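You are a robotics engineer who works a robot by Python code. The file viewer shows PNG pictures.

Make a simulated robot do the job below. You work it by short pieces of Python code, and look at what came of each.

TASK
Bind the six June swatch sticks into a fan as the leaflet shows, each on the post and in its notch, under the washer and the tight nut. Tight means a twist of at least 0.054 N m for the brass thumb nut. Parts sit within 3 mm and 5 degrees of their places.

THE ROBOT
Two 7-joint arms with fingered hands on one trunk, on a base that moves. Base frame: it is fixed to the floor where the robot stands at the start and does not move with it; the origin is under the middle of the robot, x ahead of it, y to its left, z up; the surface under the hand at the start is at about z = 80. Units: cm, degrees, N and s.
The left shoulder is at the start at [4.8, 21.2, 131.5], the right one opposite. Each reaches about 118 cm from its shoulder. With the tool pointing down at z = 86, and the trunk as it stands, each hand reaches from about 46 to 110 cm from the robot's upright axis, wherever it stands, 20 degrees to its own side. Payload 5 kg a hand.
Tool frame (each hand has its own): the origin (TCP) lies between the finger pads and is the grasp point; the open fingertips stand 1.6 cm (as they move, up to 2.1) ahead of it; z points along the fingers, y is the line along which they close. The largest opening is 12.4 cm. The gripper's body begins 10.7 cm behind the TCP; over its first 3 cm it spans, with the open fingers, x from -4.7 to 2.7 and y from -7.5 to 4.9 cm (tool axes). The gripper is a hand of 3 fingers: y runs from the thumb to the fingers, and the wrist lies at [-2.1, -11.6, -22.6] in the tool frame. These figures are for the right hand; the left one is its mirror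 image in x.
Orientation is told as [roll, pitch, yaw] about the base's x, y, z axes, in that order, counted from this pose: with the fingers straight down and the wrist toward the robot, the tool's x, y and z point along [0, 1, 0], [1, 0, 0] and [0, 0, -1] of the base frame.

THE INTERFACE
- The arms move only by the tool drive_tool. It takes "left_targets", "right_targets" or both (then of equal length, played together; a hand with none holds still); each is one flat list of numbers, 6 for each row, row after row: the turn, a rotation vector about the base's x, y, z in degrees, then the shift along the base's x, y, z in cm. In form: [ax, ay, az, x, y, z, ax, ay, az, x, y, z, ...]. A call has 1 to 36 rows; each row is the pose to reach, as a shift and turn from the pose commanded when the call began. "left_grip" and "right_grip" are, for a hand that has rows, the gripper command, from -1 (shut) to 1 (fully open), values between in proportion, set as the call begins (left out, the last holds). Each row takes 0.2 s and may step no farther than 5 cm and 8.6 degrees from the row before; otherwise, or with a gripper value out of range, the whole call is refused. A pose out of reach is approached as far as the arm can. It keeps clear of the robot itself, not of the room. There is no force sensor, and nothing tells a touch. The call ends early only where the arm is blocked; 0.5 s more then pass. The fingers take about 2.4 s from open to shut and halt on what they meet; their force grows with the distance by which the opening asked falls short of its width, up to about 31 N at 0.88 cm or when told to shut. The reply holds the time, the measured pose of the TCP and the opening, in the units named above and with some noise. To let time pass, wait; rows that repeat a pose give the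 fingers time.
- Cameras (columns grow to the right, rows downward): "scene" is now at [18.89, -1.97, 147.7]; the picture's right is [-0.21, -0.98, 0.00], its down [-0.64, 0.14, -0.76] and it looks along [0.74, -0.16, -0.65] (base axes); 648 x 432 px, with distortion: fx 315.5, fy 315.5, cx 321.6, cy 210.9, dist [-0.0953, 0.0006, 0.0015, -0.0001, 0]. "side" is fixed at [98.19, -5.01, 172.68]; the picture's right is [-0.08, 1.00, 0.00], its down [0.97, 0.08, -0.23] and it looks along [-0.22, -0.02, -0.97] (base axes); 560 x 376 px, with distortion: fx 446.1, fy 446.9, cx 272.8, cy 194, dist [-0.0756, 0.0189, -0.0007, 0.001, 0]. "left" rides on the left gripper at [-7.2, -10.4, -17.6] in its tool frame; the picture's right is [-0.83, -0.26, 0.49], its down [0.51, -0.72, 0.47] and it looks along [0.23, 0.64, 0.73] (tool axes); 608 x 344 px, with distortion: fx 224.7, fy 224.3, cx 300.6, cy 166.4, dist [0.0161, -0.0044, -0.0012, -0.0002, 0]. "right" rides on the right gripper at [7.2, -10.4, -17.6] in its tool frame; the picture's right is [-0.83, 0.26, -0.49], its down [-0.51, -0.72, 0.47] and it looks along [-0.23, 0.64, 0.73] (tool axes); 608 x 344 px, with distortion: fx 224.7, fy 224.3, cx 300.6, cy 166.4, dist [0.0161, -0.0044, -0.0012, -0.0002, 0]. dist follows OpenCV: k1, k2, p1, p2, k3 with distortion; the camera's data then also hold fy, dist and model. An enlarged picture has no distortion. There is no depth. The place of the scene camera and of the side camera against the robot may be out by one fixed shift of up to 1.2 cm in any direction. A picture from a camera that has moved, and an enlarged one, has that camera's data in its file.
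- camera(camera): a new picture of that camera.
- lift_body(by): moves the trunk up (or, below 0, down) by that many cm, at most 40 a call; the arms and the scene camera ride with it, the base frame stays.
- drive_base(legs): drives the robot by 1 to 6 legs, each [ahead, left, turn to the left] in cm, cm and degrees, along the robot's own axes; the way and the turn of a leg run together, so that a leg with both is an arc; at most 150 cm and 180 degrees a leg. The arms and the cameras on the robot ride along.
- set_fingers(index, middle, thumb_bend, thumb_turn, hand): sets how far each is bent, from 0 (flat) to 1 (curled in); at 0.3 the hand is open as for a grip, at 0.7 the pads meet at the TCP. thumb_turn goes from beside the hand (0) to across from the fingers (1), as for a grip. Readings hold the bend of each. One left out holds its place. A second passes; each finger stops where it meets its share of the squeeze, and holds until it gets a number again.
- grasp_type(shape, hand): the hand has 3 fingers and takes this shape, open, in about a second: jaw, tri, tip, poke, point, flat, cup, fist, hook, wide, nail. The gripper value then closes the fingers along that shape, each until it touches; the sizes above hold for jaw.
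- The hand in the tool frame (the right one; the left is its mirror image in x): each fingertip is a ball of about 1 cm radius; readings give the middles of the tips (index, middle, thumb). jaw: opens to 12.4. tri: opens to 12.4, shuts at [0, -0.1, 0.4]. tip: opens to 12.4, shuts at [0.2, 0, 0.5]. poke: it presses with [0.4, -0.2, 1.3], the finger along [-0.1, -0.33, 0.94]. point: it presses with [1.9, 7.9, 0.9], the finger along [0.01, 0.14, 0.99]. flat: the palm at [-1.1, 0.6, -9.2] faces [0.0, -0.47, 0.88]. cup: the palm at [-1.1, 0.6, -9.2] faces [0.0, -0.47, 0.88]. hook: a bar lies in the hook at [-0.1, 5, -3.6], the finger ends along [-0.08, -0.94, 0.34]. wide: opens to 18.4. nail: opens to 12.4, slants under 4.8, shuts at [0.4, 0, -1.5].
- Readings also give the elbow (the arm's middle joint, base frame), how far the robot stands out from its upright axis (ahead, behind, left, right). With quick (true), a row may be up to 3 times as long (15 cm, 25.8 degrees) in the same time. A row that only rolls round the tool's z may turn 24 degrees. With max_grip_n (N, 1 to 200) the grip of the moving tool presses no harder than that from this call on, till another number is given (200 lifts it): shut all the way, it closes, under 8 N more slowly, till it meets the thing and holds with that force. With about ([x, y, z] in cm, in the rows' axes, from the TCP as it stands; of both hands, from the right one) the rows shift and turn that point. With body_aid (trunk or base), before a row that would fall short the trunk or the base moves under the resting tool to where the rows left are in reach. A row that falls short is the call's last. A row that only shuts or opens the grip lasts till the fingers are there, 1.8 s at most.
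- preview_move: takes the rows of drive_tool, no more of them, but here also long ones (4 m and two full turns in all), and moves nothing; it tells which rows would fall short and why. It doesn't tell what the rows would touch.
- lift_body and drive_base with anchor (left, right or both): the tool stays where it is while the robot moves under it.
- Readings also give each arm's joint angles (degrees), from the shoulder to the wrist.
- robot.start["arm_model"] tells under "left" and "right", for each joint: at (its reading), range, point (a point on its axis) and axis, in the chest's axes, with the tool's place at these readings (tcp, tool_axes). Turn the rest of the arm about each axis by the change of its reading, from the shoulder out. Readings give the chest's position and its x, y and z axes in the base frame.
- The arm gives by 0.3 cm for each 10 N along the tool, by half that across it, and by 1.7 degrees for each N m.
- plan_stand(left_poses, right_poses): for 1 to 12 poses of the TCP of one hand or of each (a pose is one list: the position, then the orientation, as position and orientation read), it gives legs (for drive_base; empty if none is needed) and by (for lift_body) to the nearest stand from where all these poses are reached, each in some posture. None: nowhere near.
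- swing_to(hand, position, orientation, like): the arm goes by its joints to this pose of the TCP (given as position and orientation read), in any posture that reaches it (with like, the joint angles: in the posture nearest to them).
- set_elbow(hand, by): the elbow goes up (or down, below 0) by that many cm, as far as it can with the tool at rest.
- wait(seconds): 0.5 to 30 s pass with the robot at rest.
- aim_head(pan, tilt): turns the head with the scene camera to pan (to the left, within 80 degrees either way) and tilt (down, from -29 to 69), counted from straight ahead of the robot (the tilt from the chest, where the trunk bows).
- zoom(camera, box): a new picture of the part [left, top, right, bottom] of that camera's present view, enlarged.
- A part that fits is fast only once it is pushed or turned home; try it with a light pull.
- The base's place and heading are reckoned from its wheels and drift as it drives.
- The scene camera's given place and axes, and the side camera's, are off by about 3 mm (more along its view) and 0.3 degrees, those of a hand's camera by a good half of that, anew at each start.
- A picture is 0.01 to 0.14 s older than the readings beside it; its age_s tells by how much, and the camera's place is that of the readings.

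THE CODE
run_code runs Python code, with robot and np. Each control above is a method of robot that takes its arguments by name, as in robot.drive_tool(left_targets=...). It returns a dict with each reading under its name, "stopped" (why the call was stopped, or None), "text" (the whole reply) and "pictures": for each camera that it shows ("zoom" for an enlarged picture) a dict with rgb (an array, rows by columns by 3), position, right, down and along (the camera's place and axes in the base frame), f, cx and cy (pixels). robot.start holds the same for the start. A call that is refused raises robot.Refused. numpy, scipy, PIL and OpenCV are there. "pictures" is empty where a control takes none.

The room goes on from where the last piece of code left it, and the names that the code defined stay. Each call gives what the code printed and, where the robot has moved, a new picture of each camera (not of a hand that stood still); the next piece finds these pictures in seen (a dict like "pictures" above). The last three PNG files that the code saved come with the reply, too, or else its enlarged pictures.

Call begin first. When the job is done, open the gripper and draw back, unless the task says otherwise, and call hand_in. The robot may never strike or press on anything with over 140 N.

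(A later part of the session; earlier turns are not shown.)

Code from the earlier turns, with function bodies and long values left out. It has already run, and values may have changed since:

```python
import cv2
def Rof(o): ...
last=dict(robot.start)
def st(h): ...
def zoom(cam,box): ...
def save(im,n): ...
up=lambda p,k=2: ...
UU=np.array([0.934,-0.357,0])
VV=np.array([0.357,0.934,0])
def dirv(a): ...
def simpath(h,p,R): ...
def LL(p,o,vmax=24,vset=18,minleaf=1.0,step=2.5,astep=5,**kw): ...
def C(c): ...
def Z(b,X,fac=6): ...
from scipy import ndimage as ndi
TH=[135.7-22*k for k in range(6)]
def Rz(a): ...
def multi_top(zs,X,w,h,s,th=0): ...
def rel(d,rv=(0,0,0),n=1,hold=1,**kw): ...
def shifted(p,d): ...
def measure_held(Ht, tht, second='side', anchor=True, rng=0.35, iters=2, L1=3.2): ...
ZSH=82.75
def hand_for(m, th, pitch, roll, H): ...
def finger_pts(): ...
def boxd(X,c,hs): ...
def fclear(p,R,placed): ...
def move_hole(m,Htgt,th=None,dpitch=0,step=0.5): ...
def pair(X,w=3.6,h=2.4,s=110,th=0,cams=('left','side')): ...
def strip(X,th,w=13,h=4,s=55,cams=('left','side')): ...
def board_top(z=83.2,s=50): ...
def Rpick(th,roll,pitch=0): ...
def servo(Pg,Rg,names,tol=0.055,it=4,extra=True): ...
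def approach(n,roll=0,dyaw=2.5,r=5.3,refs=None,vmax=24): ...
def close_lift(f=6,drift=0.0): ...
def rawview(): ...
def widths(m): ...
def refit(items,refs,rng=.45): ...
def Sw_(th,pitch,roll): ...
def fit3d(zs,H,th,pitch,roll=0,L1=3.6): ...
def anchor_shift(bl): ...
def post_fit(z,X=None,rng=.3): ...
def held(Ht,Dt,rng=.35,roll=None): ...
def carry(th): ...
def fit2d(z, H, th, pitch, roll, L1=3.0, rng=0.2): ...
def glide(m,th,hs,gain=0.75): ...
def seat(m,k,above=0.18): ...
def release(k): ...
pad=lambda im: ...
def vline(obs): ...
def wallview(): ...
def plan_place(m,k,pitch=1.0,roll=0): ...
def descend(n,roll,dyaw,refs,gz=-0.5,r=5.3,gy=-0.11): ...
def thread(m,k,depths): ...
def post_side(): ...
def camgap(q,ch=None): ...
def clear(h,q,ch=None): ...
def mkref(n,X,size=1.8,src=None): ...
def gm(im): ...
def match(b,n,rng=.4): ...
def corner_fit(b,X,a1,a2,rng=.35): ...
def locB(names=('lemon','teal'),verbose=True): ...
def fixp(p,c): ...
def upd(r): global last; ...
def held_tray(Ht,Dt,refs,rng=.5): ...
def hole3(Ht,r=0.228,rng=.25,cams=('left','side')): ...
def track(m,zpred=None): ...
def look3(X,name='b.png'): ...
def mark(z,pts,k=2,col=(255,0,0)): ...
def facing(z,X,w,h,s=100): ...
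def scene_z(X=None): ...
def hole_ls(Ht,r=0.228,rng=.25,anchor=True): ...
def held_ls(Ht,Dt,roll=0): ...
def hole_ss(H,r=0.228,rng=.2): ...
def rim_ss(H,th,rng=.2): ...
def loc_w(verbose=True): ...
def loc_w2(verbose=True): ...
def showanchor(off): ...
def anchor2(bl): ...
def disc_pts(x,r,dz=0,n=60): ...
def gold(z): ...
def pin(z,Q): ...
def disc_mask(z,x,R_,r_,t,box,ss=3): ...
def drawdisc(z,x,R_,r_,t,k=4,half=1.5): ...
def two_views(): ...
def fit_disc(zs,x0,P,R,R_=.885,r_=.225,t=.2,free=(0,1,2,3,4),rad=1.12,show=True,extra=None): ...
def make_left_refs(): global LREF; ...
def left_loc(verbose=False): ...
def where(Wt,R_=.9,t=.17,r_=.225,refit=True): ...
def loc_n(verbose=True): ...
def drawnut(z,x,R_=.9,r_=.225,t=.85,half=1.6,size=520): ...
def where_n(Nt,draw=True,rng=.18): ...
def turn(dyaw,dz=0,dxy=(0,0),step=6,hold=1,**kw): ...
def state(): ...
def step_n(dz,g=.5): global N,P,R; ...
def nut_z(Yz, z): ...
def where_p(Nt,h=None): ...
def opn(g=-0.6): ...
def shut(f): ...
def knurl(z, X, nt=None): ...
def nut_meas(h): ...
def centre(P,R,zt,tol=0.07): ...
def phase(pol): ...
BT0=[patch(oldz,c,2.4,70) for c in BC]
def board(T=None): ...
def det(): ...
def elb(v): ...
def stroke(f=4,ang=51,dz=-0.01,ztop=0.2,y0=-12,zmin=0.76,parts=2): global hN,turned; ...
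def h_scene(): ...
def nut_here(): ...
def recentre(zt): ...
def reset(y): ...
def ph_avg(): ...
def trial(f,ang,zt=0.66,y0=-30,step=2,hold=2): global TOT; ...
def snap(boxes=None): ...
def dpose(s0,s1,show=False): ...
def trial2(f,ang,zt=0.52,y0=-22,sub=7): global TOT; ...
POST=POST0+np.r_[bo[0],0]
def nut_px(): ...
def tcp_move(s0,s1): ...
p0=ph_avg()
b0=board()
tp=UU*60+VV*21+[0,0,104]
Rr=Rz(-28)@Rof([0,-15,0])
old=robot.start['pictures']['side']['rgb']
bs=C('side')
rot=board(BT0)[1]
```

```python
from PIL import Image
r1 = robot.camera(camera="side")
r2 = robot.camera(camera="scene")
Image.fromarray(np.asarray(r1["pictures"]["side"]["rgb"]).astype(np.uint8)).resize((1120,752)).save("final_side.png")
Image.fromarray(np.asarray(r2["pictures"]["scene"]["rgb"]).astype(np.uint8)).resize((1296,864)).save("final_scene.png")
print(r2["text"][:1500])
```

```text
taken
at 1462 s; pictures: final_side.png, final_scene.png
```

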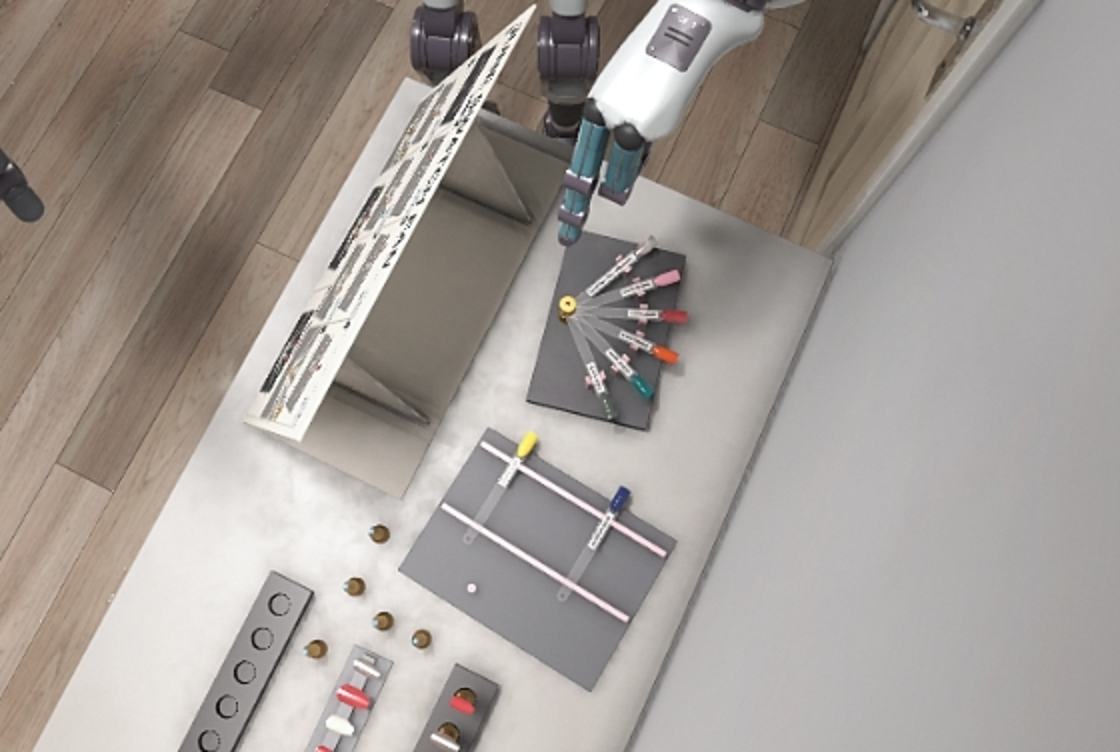

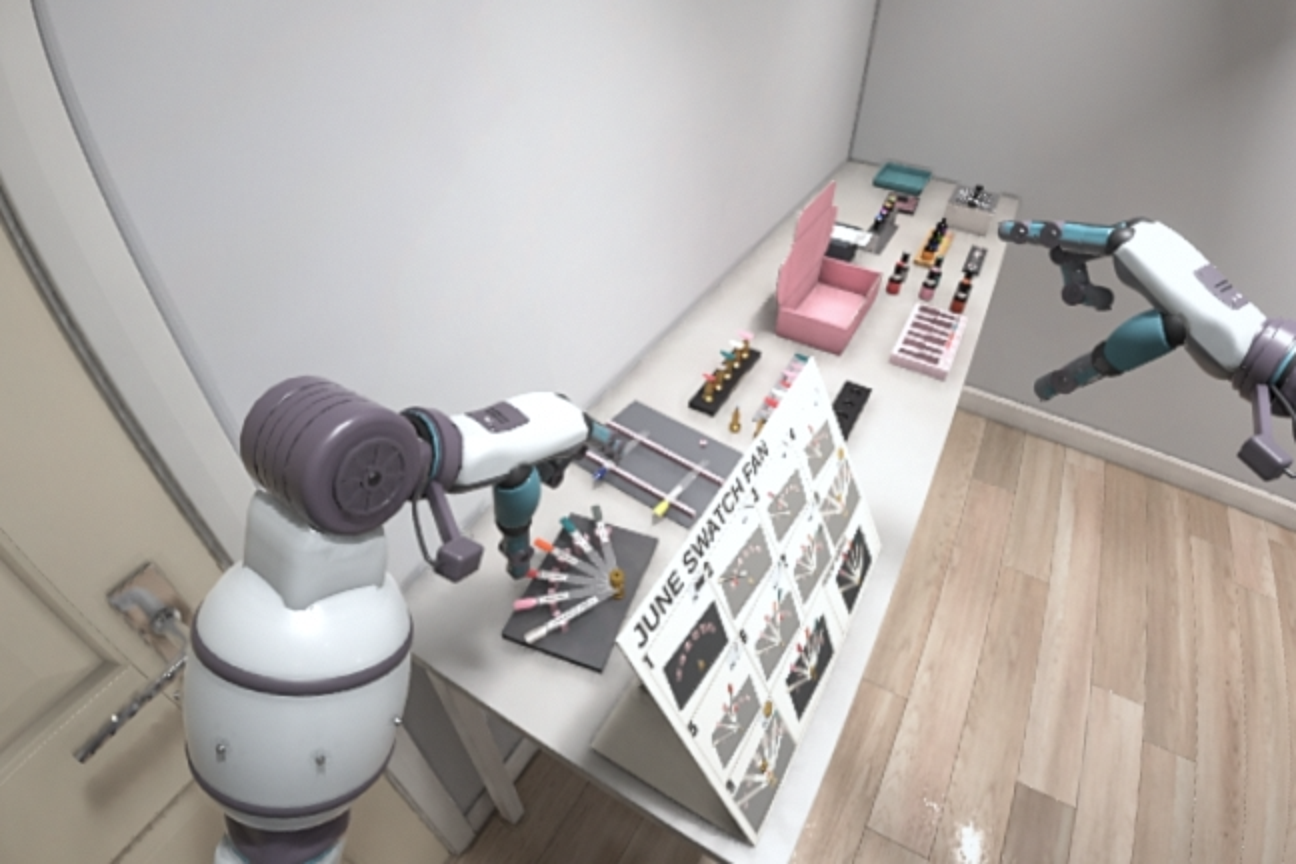

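Request:
hand_in()

```text
Handed in.
```

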